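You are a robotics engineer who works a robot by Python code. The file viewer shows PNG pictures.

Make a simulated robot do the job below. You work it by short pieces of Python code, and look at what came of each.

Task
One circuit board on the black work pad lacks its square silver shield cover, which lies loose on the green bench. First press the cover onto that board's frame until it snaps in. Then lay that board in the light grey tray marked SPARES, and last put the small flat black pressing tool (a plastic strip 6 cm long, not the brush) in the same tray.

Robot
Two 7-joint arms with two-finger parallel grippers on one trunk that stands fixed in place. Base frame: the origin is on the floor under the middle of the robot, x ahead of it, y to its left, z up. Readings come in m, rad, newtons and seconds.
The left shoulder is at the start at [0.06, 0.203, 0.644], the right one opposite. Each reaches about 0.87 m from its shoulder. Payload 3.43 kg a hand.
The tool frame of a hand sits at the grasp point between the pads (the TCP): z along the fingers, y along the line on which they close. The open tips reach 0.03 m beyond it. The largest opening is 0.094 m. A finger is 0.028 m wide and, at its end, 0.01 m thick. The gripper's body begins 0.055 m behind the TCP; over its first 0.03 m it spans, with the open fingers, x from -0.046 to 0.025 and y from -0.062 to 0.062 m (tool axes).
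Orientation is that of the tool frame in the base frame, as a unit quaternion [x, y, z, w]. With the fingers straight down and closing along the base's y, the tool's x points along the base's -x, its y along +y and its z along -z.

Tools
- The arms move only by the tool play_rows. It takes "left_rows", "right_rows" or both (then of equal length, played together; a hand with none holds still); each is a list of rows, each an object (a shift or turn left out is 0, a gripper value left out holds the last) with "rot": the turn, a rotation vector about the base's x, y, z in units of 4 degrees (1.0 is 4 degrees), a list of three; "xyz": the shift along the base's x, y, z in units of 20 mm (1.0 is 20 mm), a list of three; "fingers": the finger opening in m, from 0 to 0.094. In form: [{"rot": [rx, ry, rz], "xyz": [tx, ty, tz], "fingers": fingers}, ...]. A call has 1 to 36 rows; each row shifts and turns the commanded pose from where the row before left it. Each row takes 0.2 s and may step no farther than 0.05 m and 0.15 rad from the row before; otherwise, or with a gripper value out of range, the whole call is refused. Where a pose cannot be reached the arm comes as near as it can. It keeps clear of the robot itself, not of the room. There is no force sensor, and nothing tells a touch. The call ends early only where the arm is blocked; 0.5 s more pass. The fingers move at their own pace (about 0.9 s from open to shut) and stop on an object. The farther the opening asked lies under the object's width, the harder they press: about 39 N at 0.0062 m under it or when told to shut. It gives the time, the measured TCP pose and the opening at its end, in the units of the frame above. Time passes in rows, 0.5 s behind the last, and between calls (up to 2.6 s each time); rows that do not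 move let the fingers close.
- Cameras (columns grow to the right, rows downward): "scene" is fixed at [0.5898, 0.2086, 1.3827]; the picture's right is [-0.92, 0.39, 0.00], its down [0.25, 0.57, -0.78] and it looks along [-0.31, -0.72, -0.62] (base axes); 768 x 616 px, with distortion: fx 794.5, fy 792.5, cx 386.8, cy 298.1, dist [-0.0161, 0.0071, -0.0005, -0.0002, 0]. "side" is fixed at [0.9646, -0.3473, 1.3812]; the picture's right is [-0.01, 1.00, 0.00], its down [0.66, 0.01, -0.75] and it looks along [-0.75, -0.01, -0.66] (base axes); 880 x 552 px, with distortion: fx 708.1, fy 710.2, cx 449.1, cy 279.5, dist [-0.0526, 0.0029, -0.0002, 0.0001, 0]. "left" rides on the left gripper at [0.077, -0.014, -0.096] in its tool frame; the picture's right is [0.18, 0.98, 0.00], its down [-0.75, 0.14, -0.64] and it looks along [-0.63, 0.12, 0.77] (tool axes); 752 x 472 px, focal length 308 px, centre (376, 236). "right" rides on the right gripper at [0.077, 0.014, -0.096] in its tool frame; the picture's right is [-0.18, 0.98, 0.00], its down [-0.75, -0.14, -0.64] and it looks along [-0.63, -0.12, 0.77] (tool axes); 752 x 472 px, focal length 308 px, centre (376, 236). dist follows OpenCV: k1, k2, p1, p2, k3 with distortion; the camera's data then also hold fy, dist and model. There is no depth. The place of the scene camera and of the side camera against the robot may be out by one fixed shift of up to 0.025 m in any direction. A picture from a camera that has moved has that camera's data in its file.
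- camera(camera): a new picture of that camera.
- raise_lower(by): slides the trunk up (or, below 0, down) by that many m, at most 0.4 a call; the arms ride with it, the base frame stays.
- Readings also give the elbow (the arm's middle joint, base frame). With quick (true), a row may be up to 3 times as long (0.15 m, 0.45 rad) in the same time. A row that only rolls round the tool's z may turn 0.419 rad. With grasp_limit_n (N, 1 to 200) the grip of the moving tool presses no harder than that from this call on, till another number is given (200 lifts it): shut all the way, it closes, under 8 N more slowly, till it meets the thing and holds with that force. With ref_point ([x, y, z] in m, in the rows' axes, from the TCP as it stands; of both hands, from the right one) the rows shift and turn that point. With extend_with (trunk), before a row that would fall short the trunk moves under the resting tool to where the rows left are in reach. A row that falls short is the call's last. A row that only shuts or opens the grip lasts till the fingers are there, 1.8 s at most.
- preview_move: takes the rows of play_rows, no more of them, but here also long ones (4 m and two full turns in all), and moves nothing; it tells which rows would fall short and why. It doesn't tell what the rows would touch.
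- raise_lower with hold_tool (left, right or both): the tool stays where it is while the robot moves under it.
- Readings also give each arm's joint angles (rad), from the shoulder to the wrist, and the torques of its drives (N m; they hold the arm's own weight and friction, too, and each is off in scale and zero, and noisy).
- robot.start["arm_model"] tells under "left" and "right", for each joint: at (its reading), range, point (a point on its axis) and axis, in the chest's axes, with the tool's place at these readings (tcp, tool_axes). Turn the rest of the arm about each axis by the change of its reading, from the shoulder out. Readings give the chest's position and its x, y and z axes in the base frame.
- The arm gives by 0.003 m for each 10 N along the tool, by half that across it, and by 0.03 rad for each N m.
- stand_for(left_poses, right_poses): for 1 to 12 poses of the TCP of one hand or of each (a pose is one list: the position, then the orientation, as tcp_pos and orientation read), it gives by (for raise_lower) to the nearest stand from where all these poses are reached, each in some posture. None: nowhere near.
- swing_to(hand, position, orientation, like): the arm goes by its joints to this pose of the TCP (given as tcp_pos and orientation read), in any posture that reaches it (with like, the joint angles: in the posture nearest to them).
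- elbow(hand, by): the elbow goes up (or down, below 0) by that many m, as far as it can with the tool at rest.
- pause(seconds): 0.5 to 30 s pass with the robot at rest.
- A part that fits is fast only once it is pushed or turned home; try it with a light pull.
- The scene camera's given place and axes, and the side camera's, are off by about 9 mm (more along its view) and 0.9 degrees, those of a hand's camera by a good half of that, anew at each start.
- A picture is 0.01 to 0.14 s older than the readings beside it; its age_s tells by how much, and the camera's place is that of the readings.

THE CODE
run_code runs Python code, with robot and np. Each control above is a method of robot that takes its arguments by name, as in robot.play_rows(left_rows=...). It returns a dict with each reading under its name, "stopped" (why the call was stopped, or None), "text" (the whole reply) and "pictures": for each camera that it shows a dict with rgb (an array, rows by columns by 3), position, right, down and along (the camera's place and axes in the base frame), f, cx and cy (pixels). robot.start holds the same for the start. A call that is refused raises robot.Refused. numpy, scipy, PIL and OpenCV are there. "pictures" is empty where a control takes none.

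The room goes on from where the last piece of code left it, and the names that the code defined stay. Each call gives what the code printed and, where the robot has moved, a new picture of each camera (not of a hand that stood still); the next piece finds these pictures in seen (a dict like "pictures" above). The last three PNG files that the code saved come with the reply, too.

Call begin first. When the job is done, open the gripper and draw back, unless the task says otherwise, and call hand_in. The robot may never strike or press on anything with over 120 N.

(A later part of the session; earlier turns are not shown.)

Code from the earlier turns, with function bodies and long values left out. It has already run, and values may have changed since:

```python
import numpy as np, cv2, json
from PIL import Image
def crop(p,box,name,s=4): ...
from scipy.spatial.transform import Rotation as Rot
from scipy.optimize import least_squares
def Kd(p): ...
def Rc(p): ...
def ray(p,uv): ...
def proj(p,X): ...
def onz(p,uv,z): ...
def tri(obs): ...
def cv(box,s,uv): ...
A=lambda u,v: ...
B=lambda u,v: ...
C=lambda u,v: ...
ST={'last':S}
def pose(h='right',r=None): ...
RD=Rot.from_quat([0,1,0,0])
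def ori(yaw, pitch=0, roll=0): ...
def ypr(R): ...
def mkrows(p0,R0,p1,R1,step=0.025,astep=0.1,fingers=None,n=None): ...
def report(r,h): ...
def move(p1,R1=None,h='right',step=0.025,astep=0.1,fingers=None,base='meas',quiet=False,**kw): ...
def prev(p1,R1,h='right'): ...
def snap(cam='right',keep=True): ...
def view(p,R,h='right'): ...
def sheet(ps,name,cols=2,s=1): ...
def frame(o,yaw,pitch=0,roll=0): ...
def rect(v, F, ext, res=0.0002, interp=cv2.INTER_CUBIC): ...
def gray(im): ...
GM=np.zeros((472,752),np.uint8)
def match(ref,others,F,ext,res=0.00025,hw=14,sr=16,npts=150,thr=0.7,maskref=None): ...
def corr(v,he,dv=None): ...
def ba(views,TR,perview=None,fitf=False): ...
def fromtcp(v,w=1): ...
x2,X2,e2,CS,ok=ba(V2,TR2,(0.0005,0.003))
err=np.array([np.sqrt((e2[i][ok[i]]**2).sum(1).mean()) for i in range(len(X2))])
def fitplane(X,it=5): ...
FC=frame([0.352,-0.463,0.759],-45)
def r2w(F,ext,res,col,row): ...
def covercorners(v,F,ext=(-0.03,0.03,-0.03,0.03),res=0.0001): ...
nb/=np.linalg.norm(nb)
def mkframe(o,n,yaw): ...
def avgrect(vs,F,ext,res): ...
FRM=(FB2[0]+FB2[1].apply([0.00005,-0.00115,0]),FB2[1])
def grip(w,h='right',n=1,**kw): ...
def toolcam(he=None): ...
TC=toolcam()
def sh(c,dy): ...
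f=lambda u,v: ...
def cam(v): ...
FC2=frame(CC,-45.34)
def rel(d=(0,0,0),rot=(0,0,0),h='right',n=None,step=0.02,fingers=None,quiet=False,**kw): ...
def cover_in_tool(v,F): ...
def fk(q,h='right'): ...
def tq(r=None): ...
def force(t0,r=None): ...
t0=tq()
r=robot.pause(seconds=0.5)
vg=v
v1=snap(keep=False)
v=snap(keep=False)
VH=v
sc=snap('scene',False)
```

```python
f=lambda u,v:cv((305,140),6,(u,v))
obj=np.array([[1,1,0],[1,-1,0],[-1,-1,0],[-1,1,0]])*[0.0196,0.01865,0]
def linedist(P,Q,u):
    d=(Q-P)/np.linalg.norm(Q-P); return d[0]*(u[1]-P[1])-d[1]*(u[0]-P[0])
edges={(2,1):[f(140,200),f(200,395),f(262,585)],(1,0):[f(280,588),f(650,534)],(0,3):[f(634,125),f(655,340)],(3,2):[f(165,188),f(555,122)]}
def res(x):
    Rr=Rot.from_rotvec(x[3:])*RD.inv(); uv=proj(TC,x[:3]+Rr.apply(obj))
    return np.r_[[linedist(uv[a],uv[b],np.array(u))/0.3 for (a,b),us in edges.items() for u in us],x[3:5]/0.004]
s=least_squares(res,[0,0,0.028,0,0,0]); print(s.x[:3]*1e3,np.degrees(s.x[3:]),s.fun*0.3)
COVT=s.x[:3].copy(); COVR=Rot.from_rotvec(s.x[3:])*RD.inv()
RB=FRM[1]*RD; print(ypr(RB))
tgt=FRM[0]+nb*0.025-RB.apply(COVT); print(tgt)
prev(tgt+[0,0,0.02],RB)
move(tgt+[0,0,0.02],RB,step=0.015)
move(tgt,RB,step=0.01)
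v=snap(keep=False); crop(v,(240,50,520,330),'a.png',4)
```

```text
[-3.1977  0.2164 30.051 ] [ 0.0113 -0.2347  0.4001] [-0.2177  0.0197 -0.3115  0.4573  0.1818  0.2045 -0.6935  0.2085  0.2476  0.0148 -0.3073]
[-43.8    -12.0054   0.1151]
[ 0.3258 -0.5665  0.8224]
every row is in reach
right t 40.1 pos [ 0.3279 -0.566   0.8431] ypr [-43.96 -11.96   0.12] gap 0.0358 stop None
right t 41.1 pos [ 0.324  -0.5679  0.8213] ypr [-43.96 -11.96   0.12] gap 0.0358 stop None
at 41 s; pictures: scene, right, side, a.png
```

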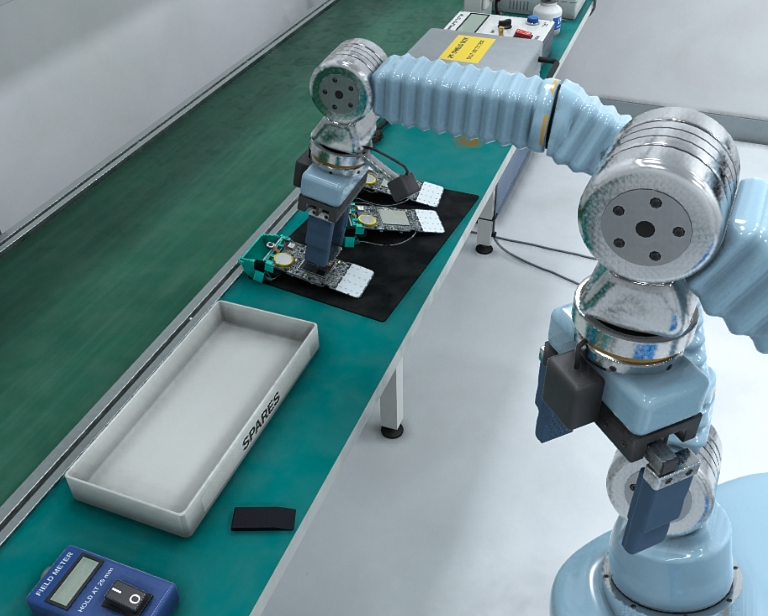

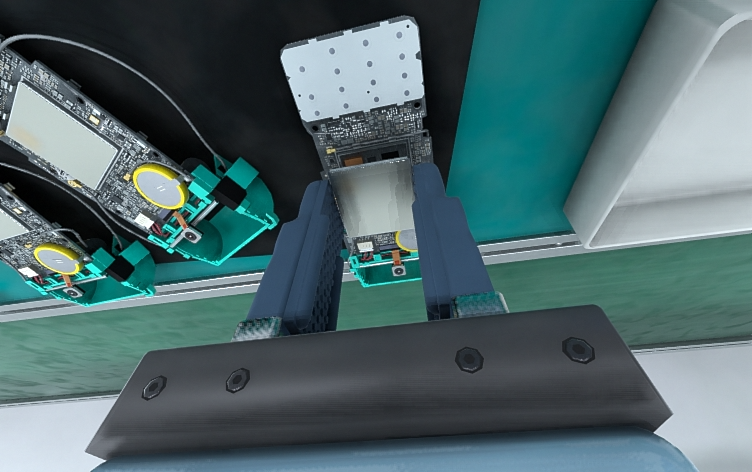

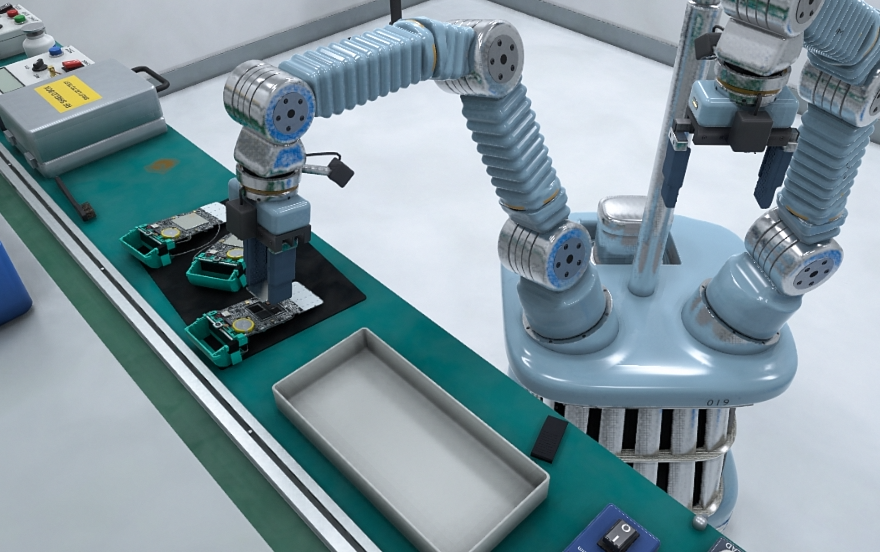

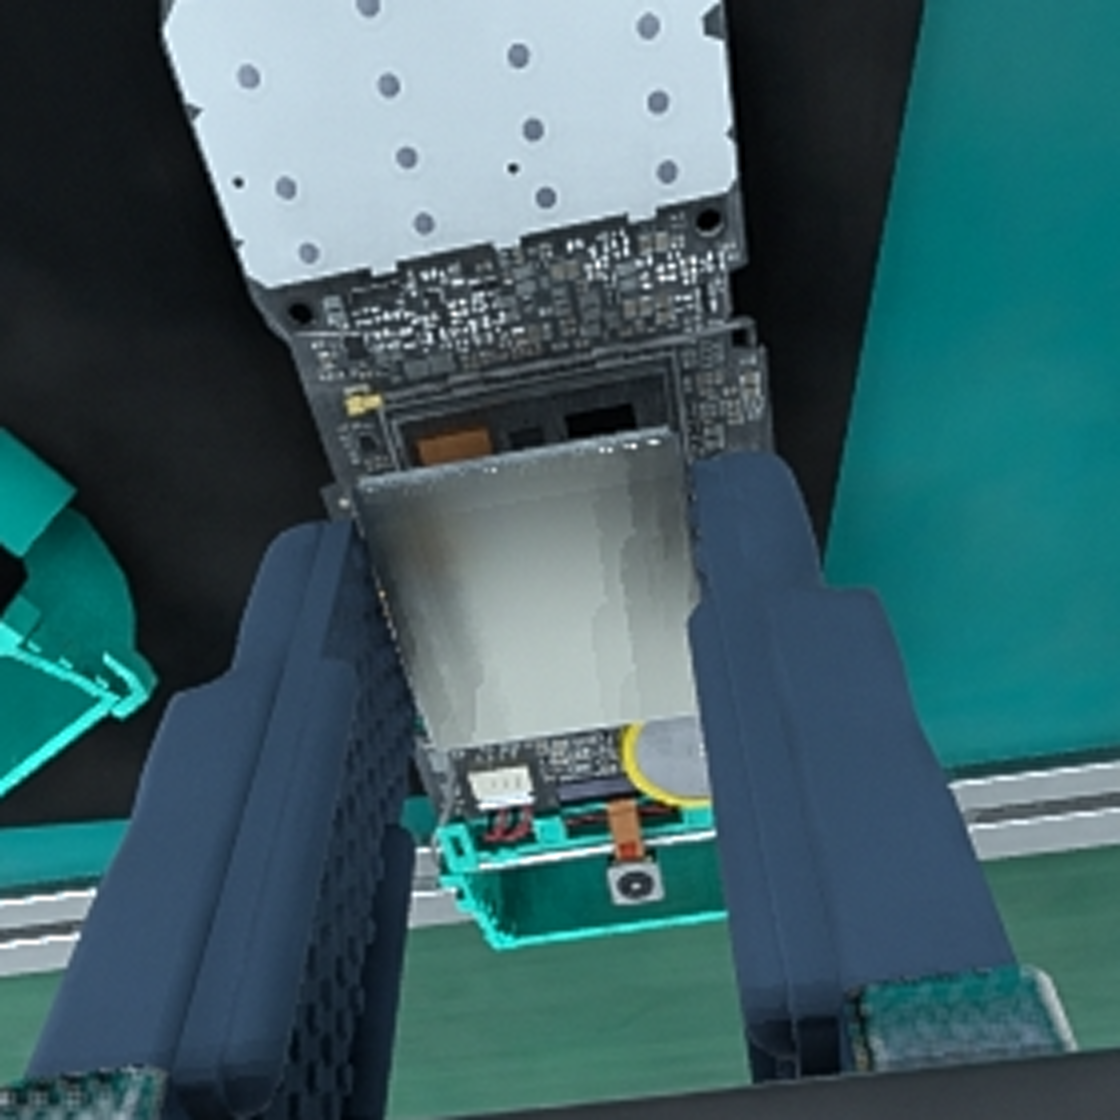

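```python
HM=np.zeros((472,752),np.uint8)
cv2.fillPoly(HM,[np.array([(80,472),(80,440),(145,346),(230,318),(275,222),(303,178),(326,168),(412,153),(442,160),(466,198),(510,292),(605,300),(680,420),(704,472)])],1)
cv2.fillPoly(HM,[np.array([(347,240),(412,231),(424,318),(342,328)])],0)
REF=CS[1]
good=err<0.3
XB=X2[good]
def locate(v,mask,c0=None,hw=12,sr=14,res=0.00025,it=2,verbose=True,F=None,show=False):
    c=c0 or cam(v); F=FRM; ext=(-0.085,0.09,-0.045,0.045)
    ir,mu,mv=rect(REF,F,ext,res); g=cv2.GaussianBlur(gray(ir),(0,0),1.5)
    n=F[1].apply([0,0,1])
    def toplane(cm,X):
        d=X-cm['position']; Y=cm['position']+d*(((F[0]-cm['position'])@n)/(d@n))[:,None]
        l=F[1].inv().apply(Y-F[0]); return np.c_[(ext[3]-l[:,1])/res,(ext[1]-l[:,0])/res]
    pr=toplane(REF,XB)
    for k in range(it):
        iv,nu,nv=rect(c,F,ext,res); h=cv2.GaussianBlur(gray(iv),(0,0),1.5)
        mm=cv2.erode(cv2.remap(1-mask,nu,nv,cv2.INTER_NEAREST),np.ones((2*hw+1,2*hw+1),np.uint8))
        pc=toplane(c,XB); P3=[];P2=[]
        for X,a,b in zip(XB,pr,pc):
            x,y=np.round(b).astype(int)
            if not(hw+sr<x<h.shape[1]-hw-sr-1 and hw+sr<y<h.shape[0]-hw-sr-1) or not mm[y,x]: continue
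            T=cv2.getRectSubPix(g,(2*hw+1,2*hw+1),tuple(map(float,a)))
            s=cv2.matchTemplate(h[y-hw-sr:y+hw+sr+1,x-hw-sr:x+hw+sr+1],T,cv2.TM_CCOEFF_NORMED)
            j,i=np.unravel_index(s.argmax(),s.shape)
            if s[j,i]<0.7 or min(i,j)==0 or max(i,j)==2*sr: continue
            dx=.5*(s[j,i-1]-s[j,i+1])/(s[j,i-1]-2*s[j,i]+s[j,i+1]); dy=.5*(s[j-1,i]-s[j+1,i])/(s[j-1,i]-2*s[j,i]+s[j+1,i])
            P3.append(X);P2.append(proj(c,r2w(F,ext,res,x+i-sr+dx,y+j-sr+dy))[0])
        P3=np.array(P3);P2=np.array(P2)
        s=least_squares(lambda x:(proj(corr(c,x),P3)-P2).ravel(),np.zeros(6),loss='cauchy',f_scale=0.25,x_scale=1e-3)
        c=corr(c,s.x); sr=6
    if verbose: print('n',len(P3),'far',(F[1].inv().apply(P3-F[0])[:,0]>0).sum(),'med',np.median(np.abs(s.fun)).round(2),end=' ')
    return c
def toolfrom(c):
    R=Rot.from_matrix(Rc(c)@Rc(TC).T); return c['position']-R.apply(TC['position']),R
def coverpose(c):
    p,R=toolfrom(c); X=FRM[1].inv().apply(p+R.apply(COVT)-FRM[0]); rv=(FRM[1].inv()*R*COVR).as_rotvec(degrees=True)
    print('cover top in frame mm',(X*1e3).round(2),'rot',rv.round(2)); return X,rv
# held cover, rectified in the tool frame at the touch-measured depth
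hc=dict(TC); ims=[]
for q in (vg,VH,v):
    hc['rgb']=q['rgb']; ims.append(rect(hc,(np.array([0,0,0.0272]),RD.inv()),(-0.025,0.025,-0.025,0.025),0.0001)[0])
sheet(ims,'a.png',3)
c=locate(v,HM); print(toolfrom(c)[0],ypr(toolfrom(c)[1])); coverpose(c)
def prof(im):
    g=im[...,0].astype(float)
    for a,b in((90,130),(230,270),(360,400)):
        r=np.gradient(cv2.GaussianBlur(g[a:b].mean(0)[None],(0,0),1)[0]); cl=np.gradient(cv2.GaussianBlur(g[:,a:b].mean(1)[None],(0,0),1)[0])
        print(a,'left',40+r[40:90].argmax(),'right',410+r[410:460].argmin(),'far',30+cl[30:80].argmax(),'near',420+cl[420:480].argmin())
prof(ims[0]);prof(ims[1])
```

```text
n 84 far 20 med 0.1 [ 0.3244 -0.5664  0.8212] [-44.1857 -12.0661   0.2146]
cover top in frame mm [-1.25 -0.84 24.03] rot [ 0.01 -0.3  -0.78]
90 left 84 right 429 far 44 near 433
230 left 64 right 427 far 44 near 434
360 left 61 right 427 far 45 near 434
90 left 84 right 430 far 44 near 435
230 left 68 right 432 far 44 near 440
360 left 62 right 432 far 45 near 436
at 41 s; pictures: a.png
```

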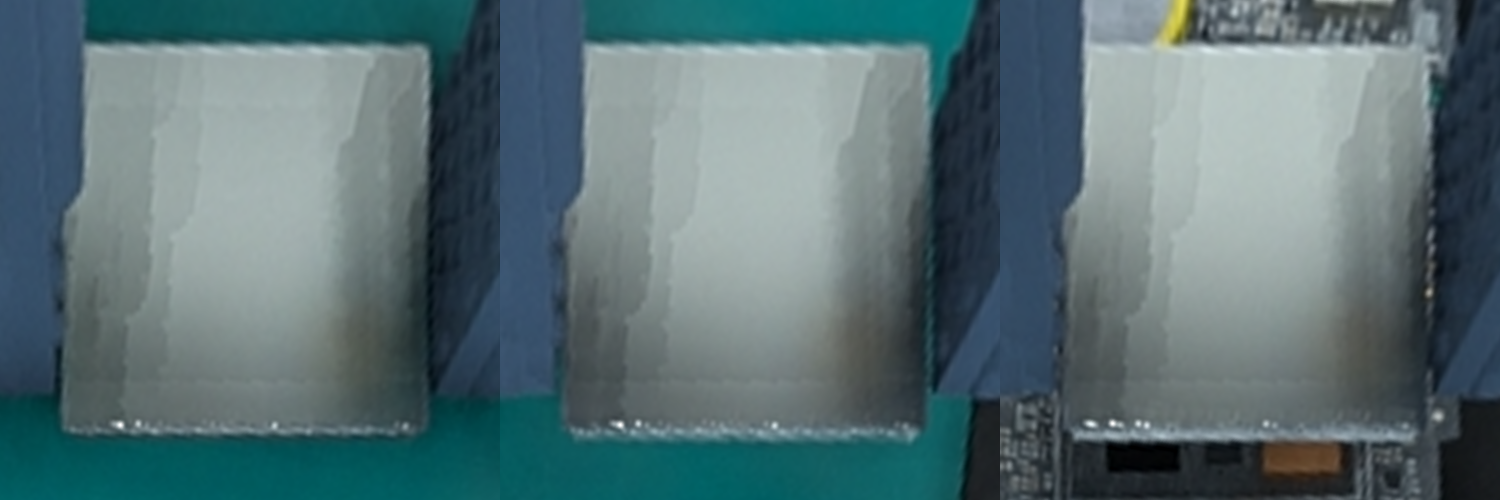

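```python
COVT=np.array([-0.00133,0.0005,0.0272]); COVR=RD.inv()*Rot.from_euler('z',-0.25,degrees=True)
def look():
    global v,c
    v=snap(keep=False); c=locate(v,HM); return coverpose(c)
def servo(X,rv,goal,gain=1,dorot=True,step=0.004):
    p,R=toolfrom(c); dR=Rot.from_rotvec(FRM[1].apply(-np.radians(rv))*(1 if dorot else 0))
    cov=p+R.apply(COVT); new=cov+gain*FRM[1].apply(np.array(goal)-X)
    d=new-(dR*R).apply(COVT)-p
    return rel(d,dR.as_rotvec(degrees=True),step=step,quiet=True)
X,rv=look()
servo(X,rv,(0,0,0.012)); X,rv=look()
servo(X,rv,(0,0,0.008)); X,rv=look()
servo(X,rv,(0,0,0.007)); X,rv=look()
print(tq())
crop(v,(290,100,470,270),'a.png',6)
def overlay(c,name,h=0):
    im=rect(c,(FRM[0]+nb*h,FRM[1]),(-0.035,0.035,-0.035,0.035),0.0001)[0].copy()
    Image.fromarray(im).save(name)
overlay(c,'b.png')
```

```text
n 84 far 20 med 0.1 cover top in frame mm [-3.12 -0.54 26.88] rot [ 0.01 -0.06 -0.63]
n 79 far 19 med 0.11 cover top in frame mm [ 0.29 -0.2  12.82] rot [ 0.07  0.09 -0.01]
n 75 far 18 med 0.12 cover top in frame mm [0.67 0.43 6.7 ] rot [0.2  0.13 0.36]
n 79 far 22 med 0.12 cover top in frame mm [-0.04  0.03  6.73] rot [-0.32 -0.05 -0.06]
[ -1.5  -12.15   1.29  -6.84   0.05  -0.17   0.03]
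at 43 s; pictures: scene, right, side, a.png, b.png
```

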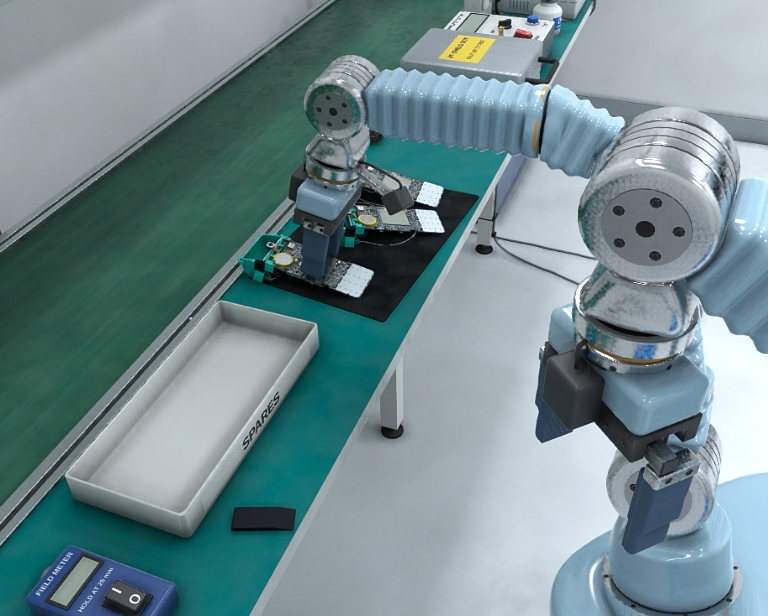

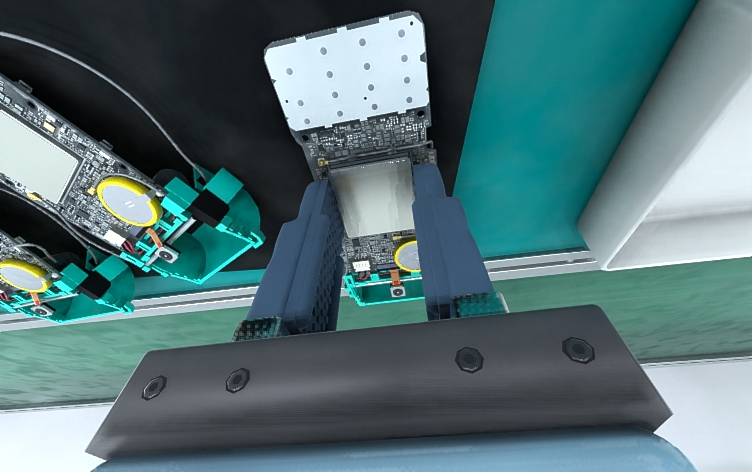

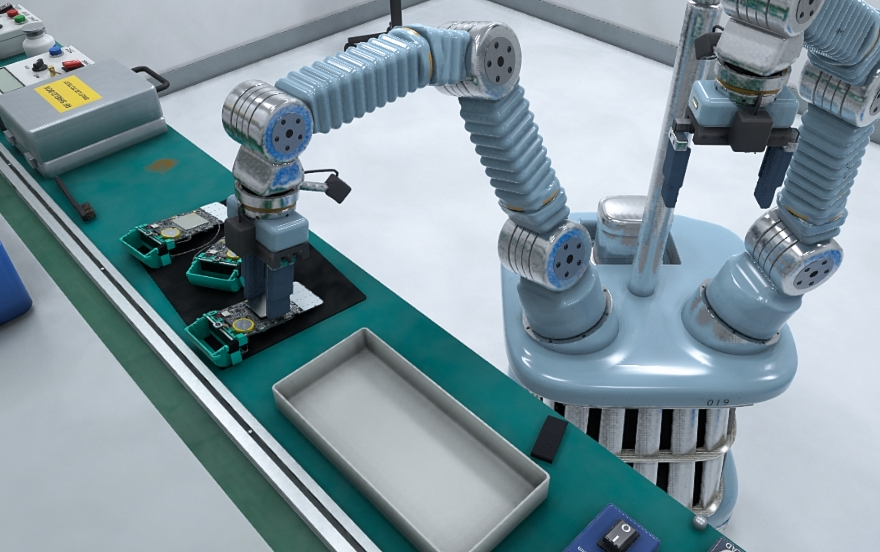

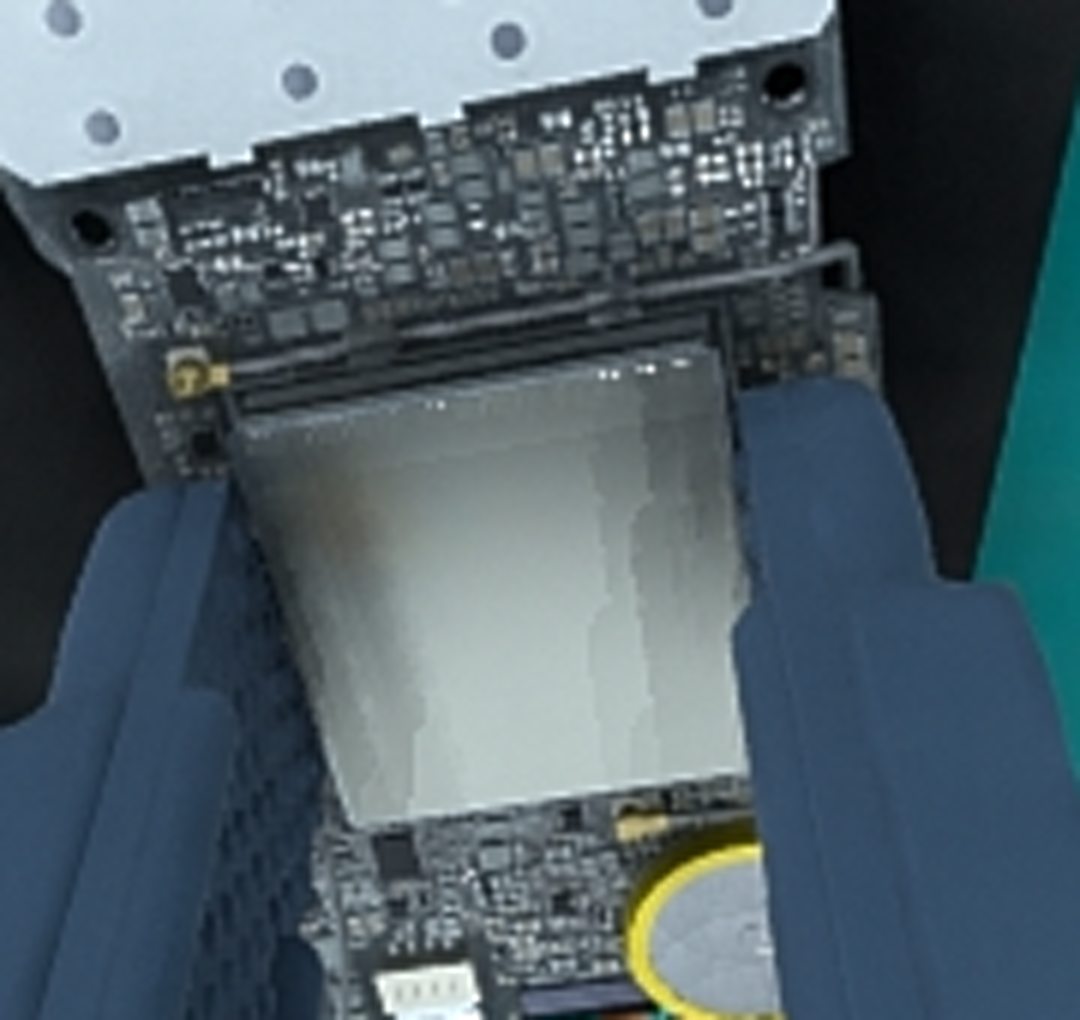

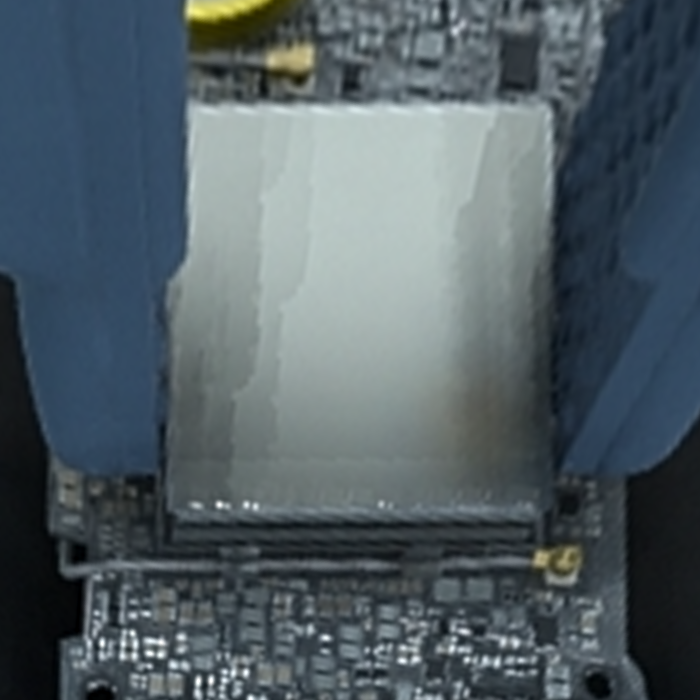

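```python
t0=tq(); LOG=[]
for i in range(8):
    d=np.r_[np.clip(-0.6*X[:2],-0.0003,0.0003),-0.0008]
    rel(FRM[1].apply(d),quiet=True); X,rv=look(); F=FRM[1].inv().apply(force(t0)); print('   F',F.round(1),ST['last']['right_finger_gap']); LOG.append(v)
    if F[2]>3.5: break
crop(v,(290,100,470,270),'a.png',6); overlay(c,'b.png')
```

```text
n 80 far 24 med 0.11 cover top in frame mm [-0.39 -0.6   6.39] rot [-0.37  0.03 -0.02]
   F [-1.3 -0.5  1. ] 0.0358
n 82 far 26 med 0.12 cover top in frame mm [-0.52 -0.74  5.53] rot [-0.34  0.01 -0.04]
   F [-0.6 -1.1 -0.3] 0.0358
n 86 far 26 med 0.12 cover top in frame mm [-0.9  -0.25  4.81] rot [-0.41  0.05 -0.03]
   F [-1.8 -0.5  0.4] 0.0358
n 84 far 26 med 0.13 cover top in frame mm [-0.54  0.12  4.44] rot [-0.37  0.03 -0.05]
   F [-1.2 -1.   0.8] 0.0358
n 81 far 24 med 0.12 cover top in frame mm [-0.04  0.28  2.86] rot [-0.44  0.02 -0.04]
   F [-2.2 -1.2  0.6] 0.0358
n 79 far 21 med 0.13 cover top in frame mm [0.74 0.11 2.08] rot [-0.42  0.01 -0.04]
   F [-1.6 -0.2  1.4] 0.0358
n 78 far 21 med 0.13 cover top in frame mm [ 0.71 -0.02  1.59] rot [-0.41  0.05 -0.07]
   F [-0.7  0.3  0.8] 0.0358
n 83 far 25 med 0.13 cover top in frame mm [ 0.67 -0.18  1.14] rot [-0.25 -0.02 -0.05]
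   F [ 0.2 -1.9  1.8] 0.0358
at 47 s; pictures: scene, right, side, a.png, b.png
```

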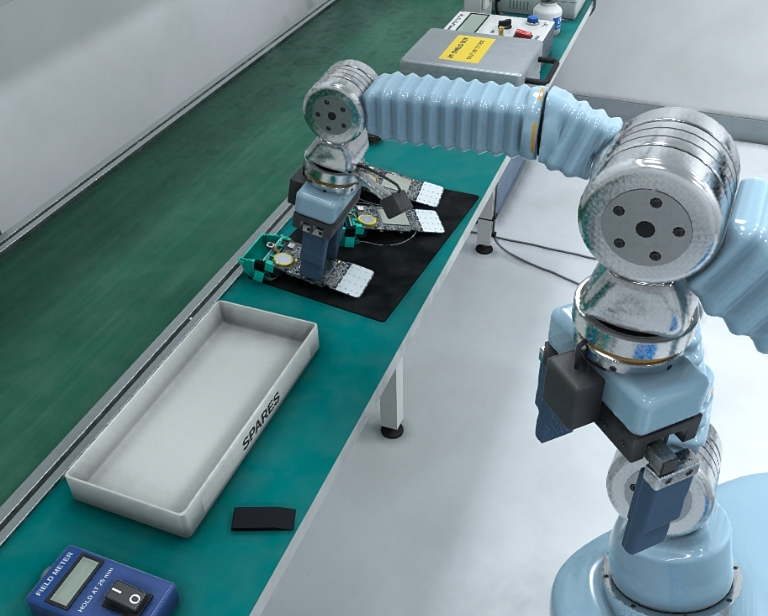

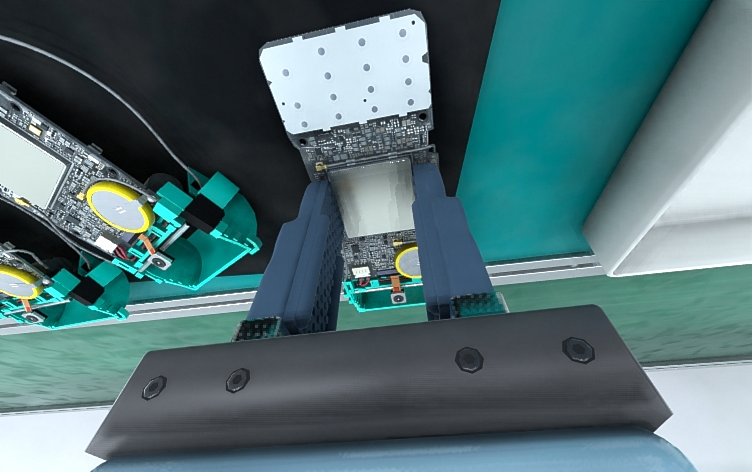

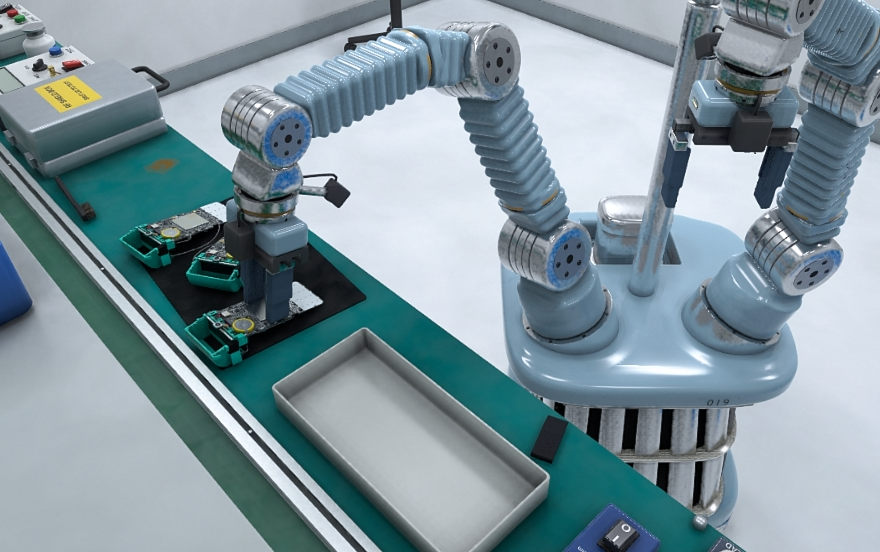

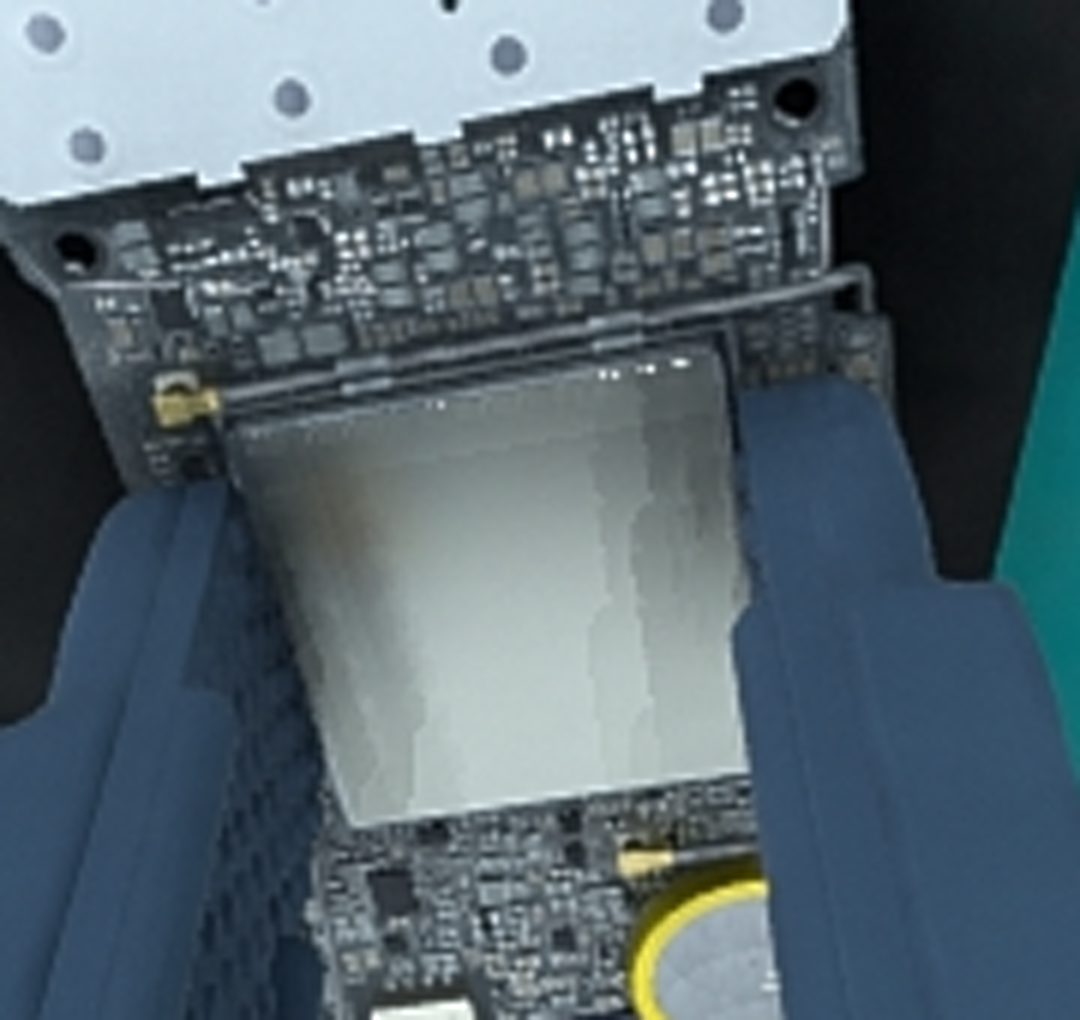

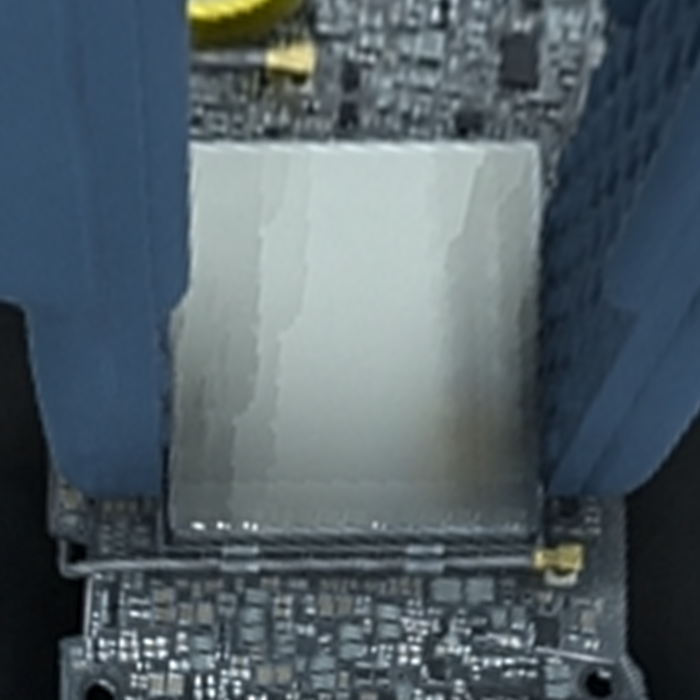

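```python
for i in range(5):
    rel(FRM[1].apply([0,0,-0.0006]),quiet=True); X,rv=look(); F=FRM[1].inv().apply(force(t0)); print('   F',F.round(1),ST['last']['right_finger_gap'],pose()[0]); LOG.append(v)
    if F[2]>4.5: break
crop(v,(290,100,470,270),'a.png',6); overlay(c,'b.png')
ims=[]
for q in (LOG[0],LOG[7],v):
    hc['rgb']=q['rgb']; ims.append(rect(hc,(np.array([0,0,0.0272]),RD.inv()),(-0.025,0.025,-0.025,0.025),0.0001)[0])
sheet(ims,'c.png',3)
```

```text
n 82 far 23 med 0.13 cover top in frame mm [0.35 0.06 1.16] rot [-0.24 -0.03 -0.11]
   F [-0.9 -1.6  2.7] 0.0358 [ 0.3311 -0.5714  0.7974]
n 78 far 21 med 0.14 cover top in frame mm [0.19 0.19 1.16] rot [-0.27 -0.01 -0.07]
   F [-4.1 -0.9  5.9] 0.0358 [ 0.3304 -0.5702  0.7975]
at 48 s; pictures: scene, side, a.png, b.png, c.png
```

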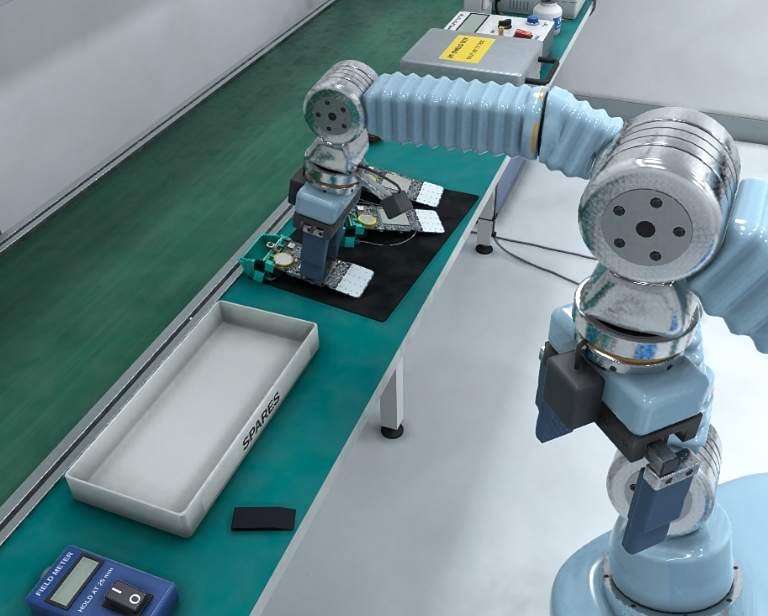

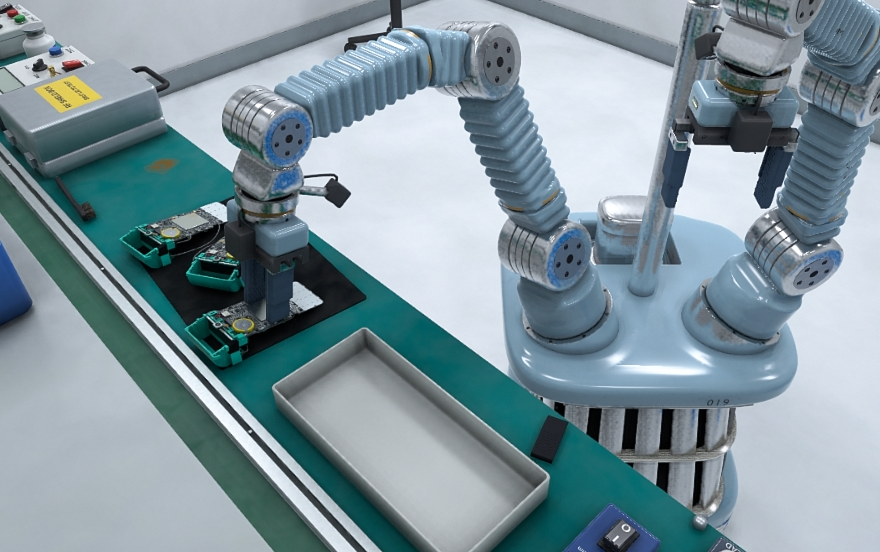

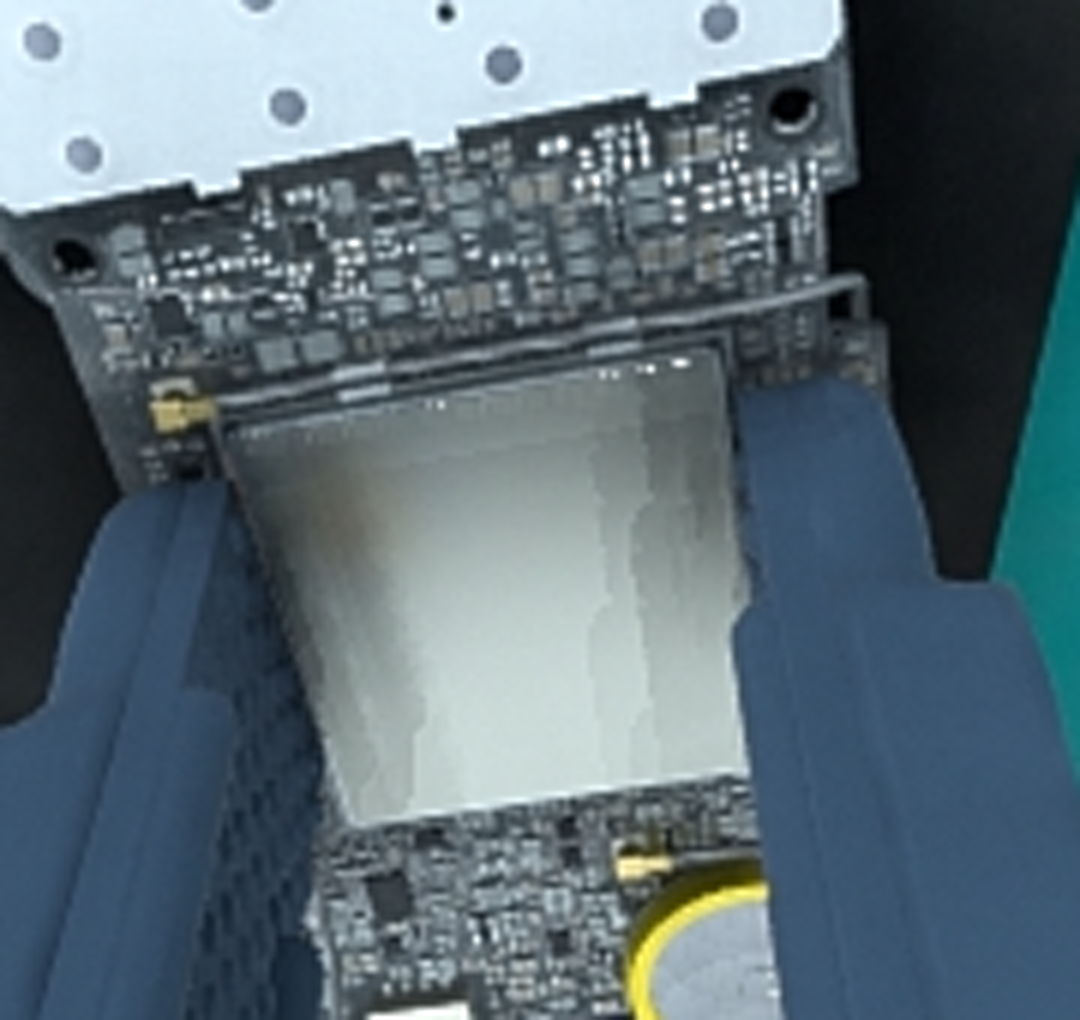

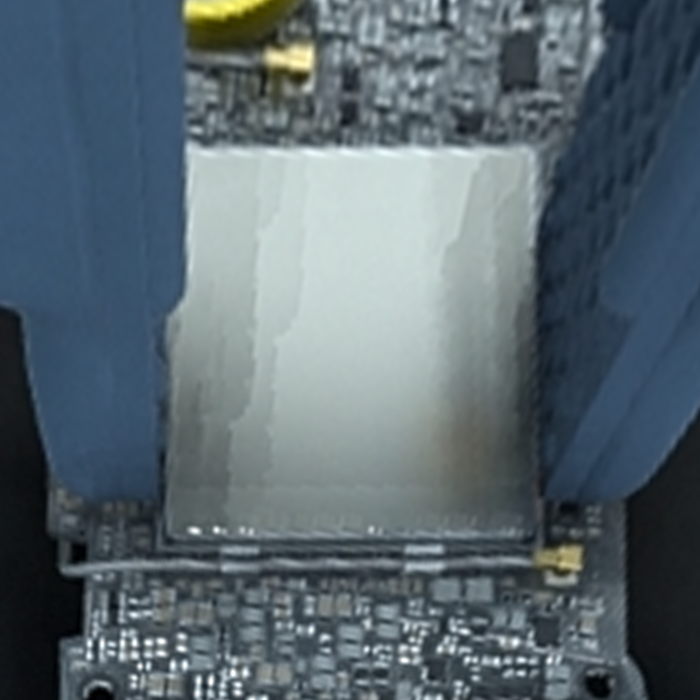

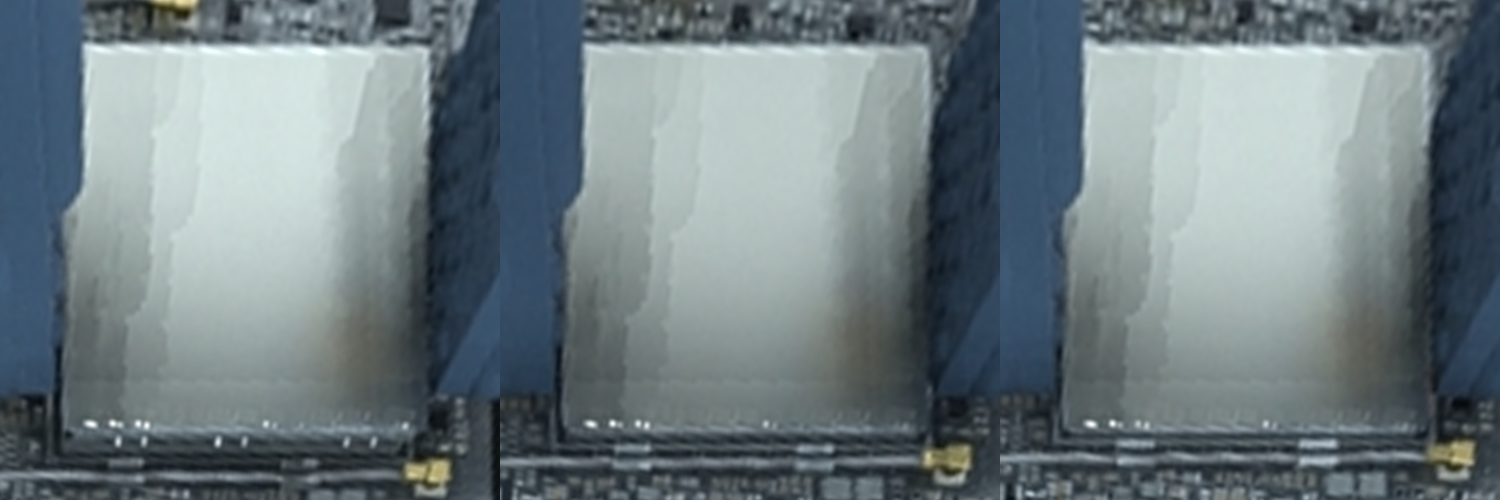

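```python
rel(FRM[1].apply([0.0005,-0.0001,0.0006]),quiet=True); X,rv=look(); print(FRM[1].inv().apply(force(t0)).round(1))
grip(0.043); X,rv=look(); va=v; ca=c
rel(nb*0.006,step=0.002); rel(nb*0.02,step=0.007)
grip(0.094)
v=snap(keep=False); c=locate(v,GM); POST=[c]
ims=[rect(q,(FRM[0]+nb*0.0022,FRM[1]),(-0.03,0.03,-0.03,0.03),0.0001)[0] for q in (ca,c)]
sheet(ims,'a.png',2)
```

```text
n 81 far 23 med 0.13 cover top in frame mm [0.3  0.18 1.05] rot [-0.23 -0.02 -0.02]
[-3.5 -0.8  5.9]
right t 49.3 pos [ 0.3299 -0.5707  0.7974] ypr [-43.43 -11.75  -0.02] gap 0.0444 stop None
n 82 far 26 med 0.12 cover top in frame mm [-0.01 -0.97  1.  ] rot [-0.02 -0.05  0.08]
right t 50.8 pos [ 0.3304 -0.5721  0.8017] ypr [-43.34 -12.18   0.14] gap 0.0429 stop None
right t 51.7 pos [ 0.3269 -0.5672  0.8215] ypr [-43.34 -12.18   0.14] gap 0.0429 stop None
right t 52.6 pos [ 0.3267 -0.5671  0.8216] ypr [-43.3  -12.2   -0.22] gap 0.0941 stop None
n 143 far 69 med 0.11
at 53 s; pictures: scene, right, side, a.png
```

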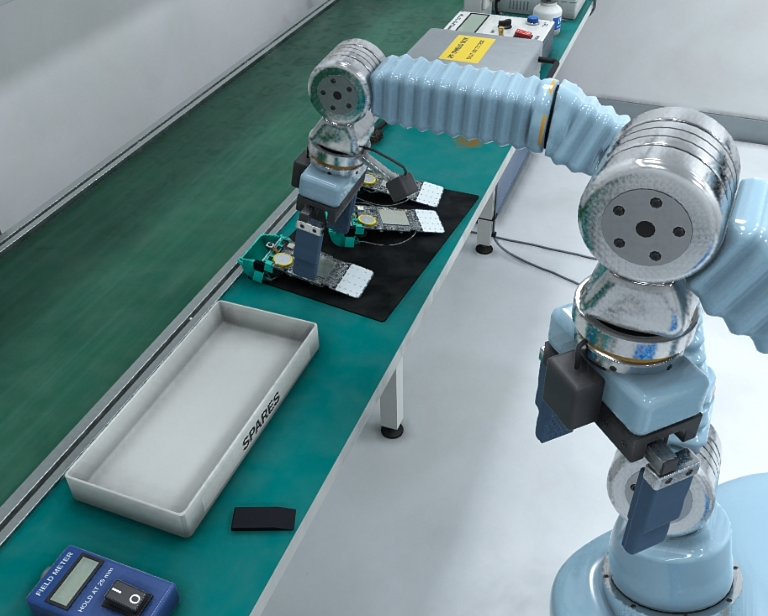

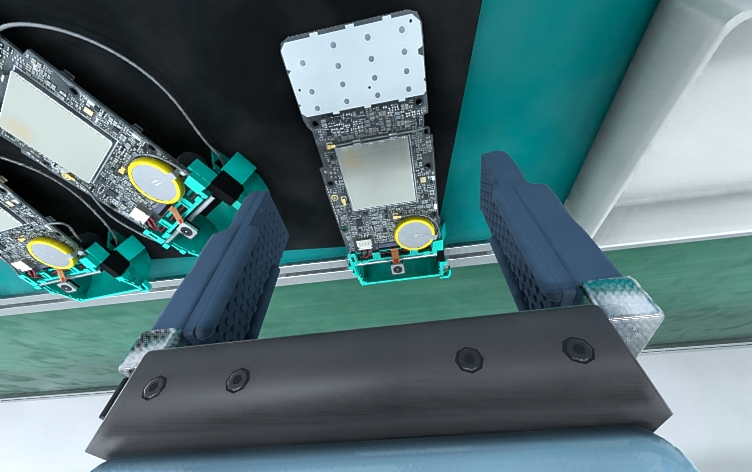

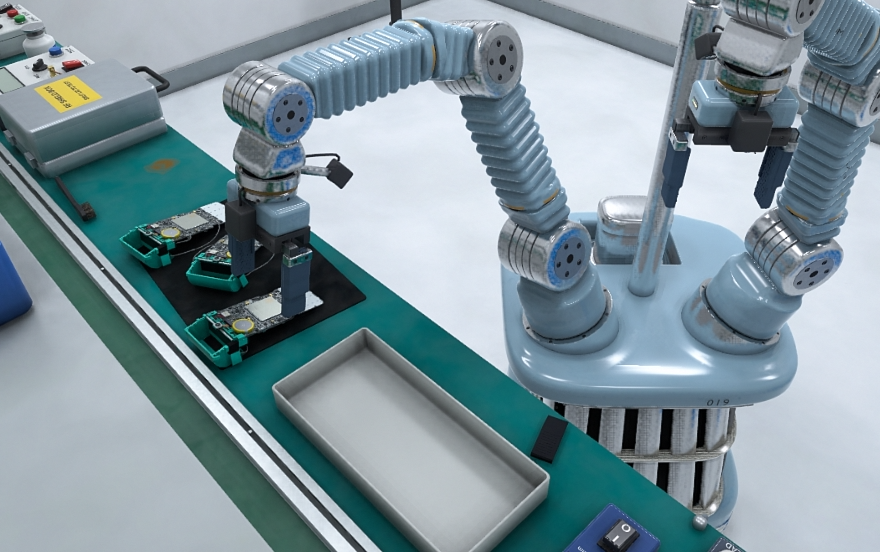

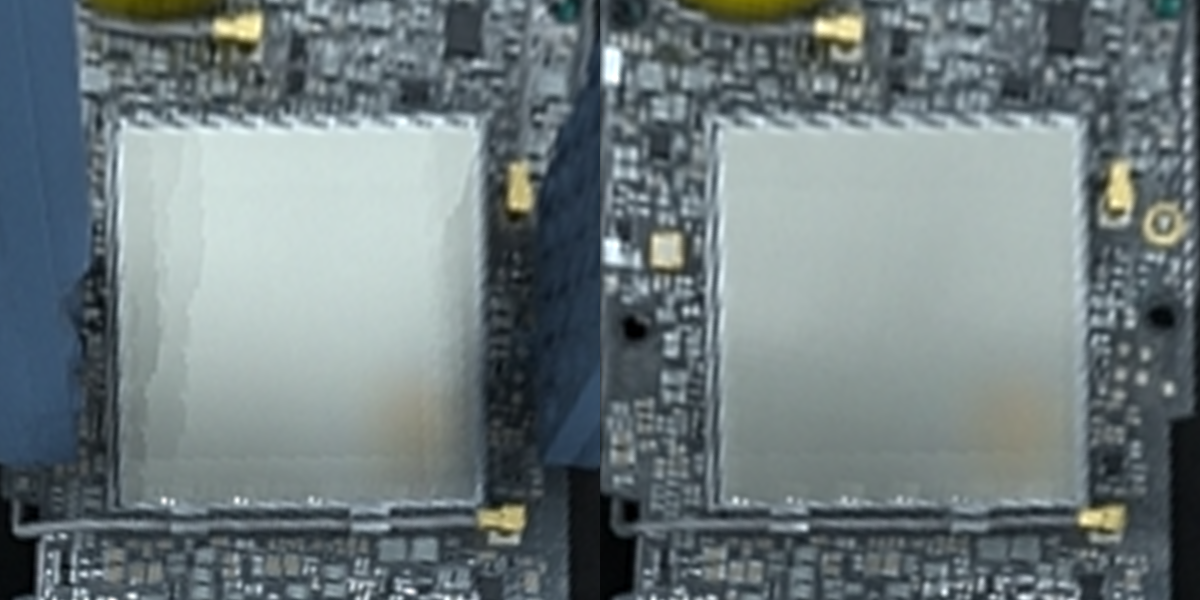

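```python
def tour():
    out=[]
    for p,o in [([0.345,-0.575,0.85],(-44,0,0)),([0.36,-0.58,0.85],(-5,0,0)),([0.355,-0.56,0.85],(-120,0,0)),([0.345,-0.56,0.85],(-80,0,0))]:
        move(p,ori(*o),quiet=True); q=snap(keep=False); out.append(locate(q,GM,sr=20))
    return out
rel((0,0,0.025))
POST+=tour()
def show(cs,name,h):
    ims=[]
    for q in cs:
        im=rect(q,(FRM[0]+nb*h,FRM[1]),(-0.026,0.026,-0.026,0.026),0.0001)[0].copy()
        for a in (68,452): im[a,::6]=(255,0,0)
        for a in (78,442): im[::6,a]=(255,0,0)
        ims.append(im)
    sheet(ims,name,3)
show(POST,'a.png',0.002)
```

```text
right t 53.5 pos [ 0.3264 -0.5668  0.8457] ypr [-43.3  -12.2   -0.22] gap 0.0941 stop None
n 147 far 78 med 0.06 n 123 far 71 med 0.11 n 120 far 55 med 0.11 n 147 far 74 med 0.07
at 63 s; pictures: scene, right, side, a.png
```

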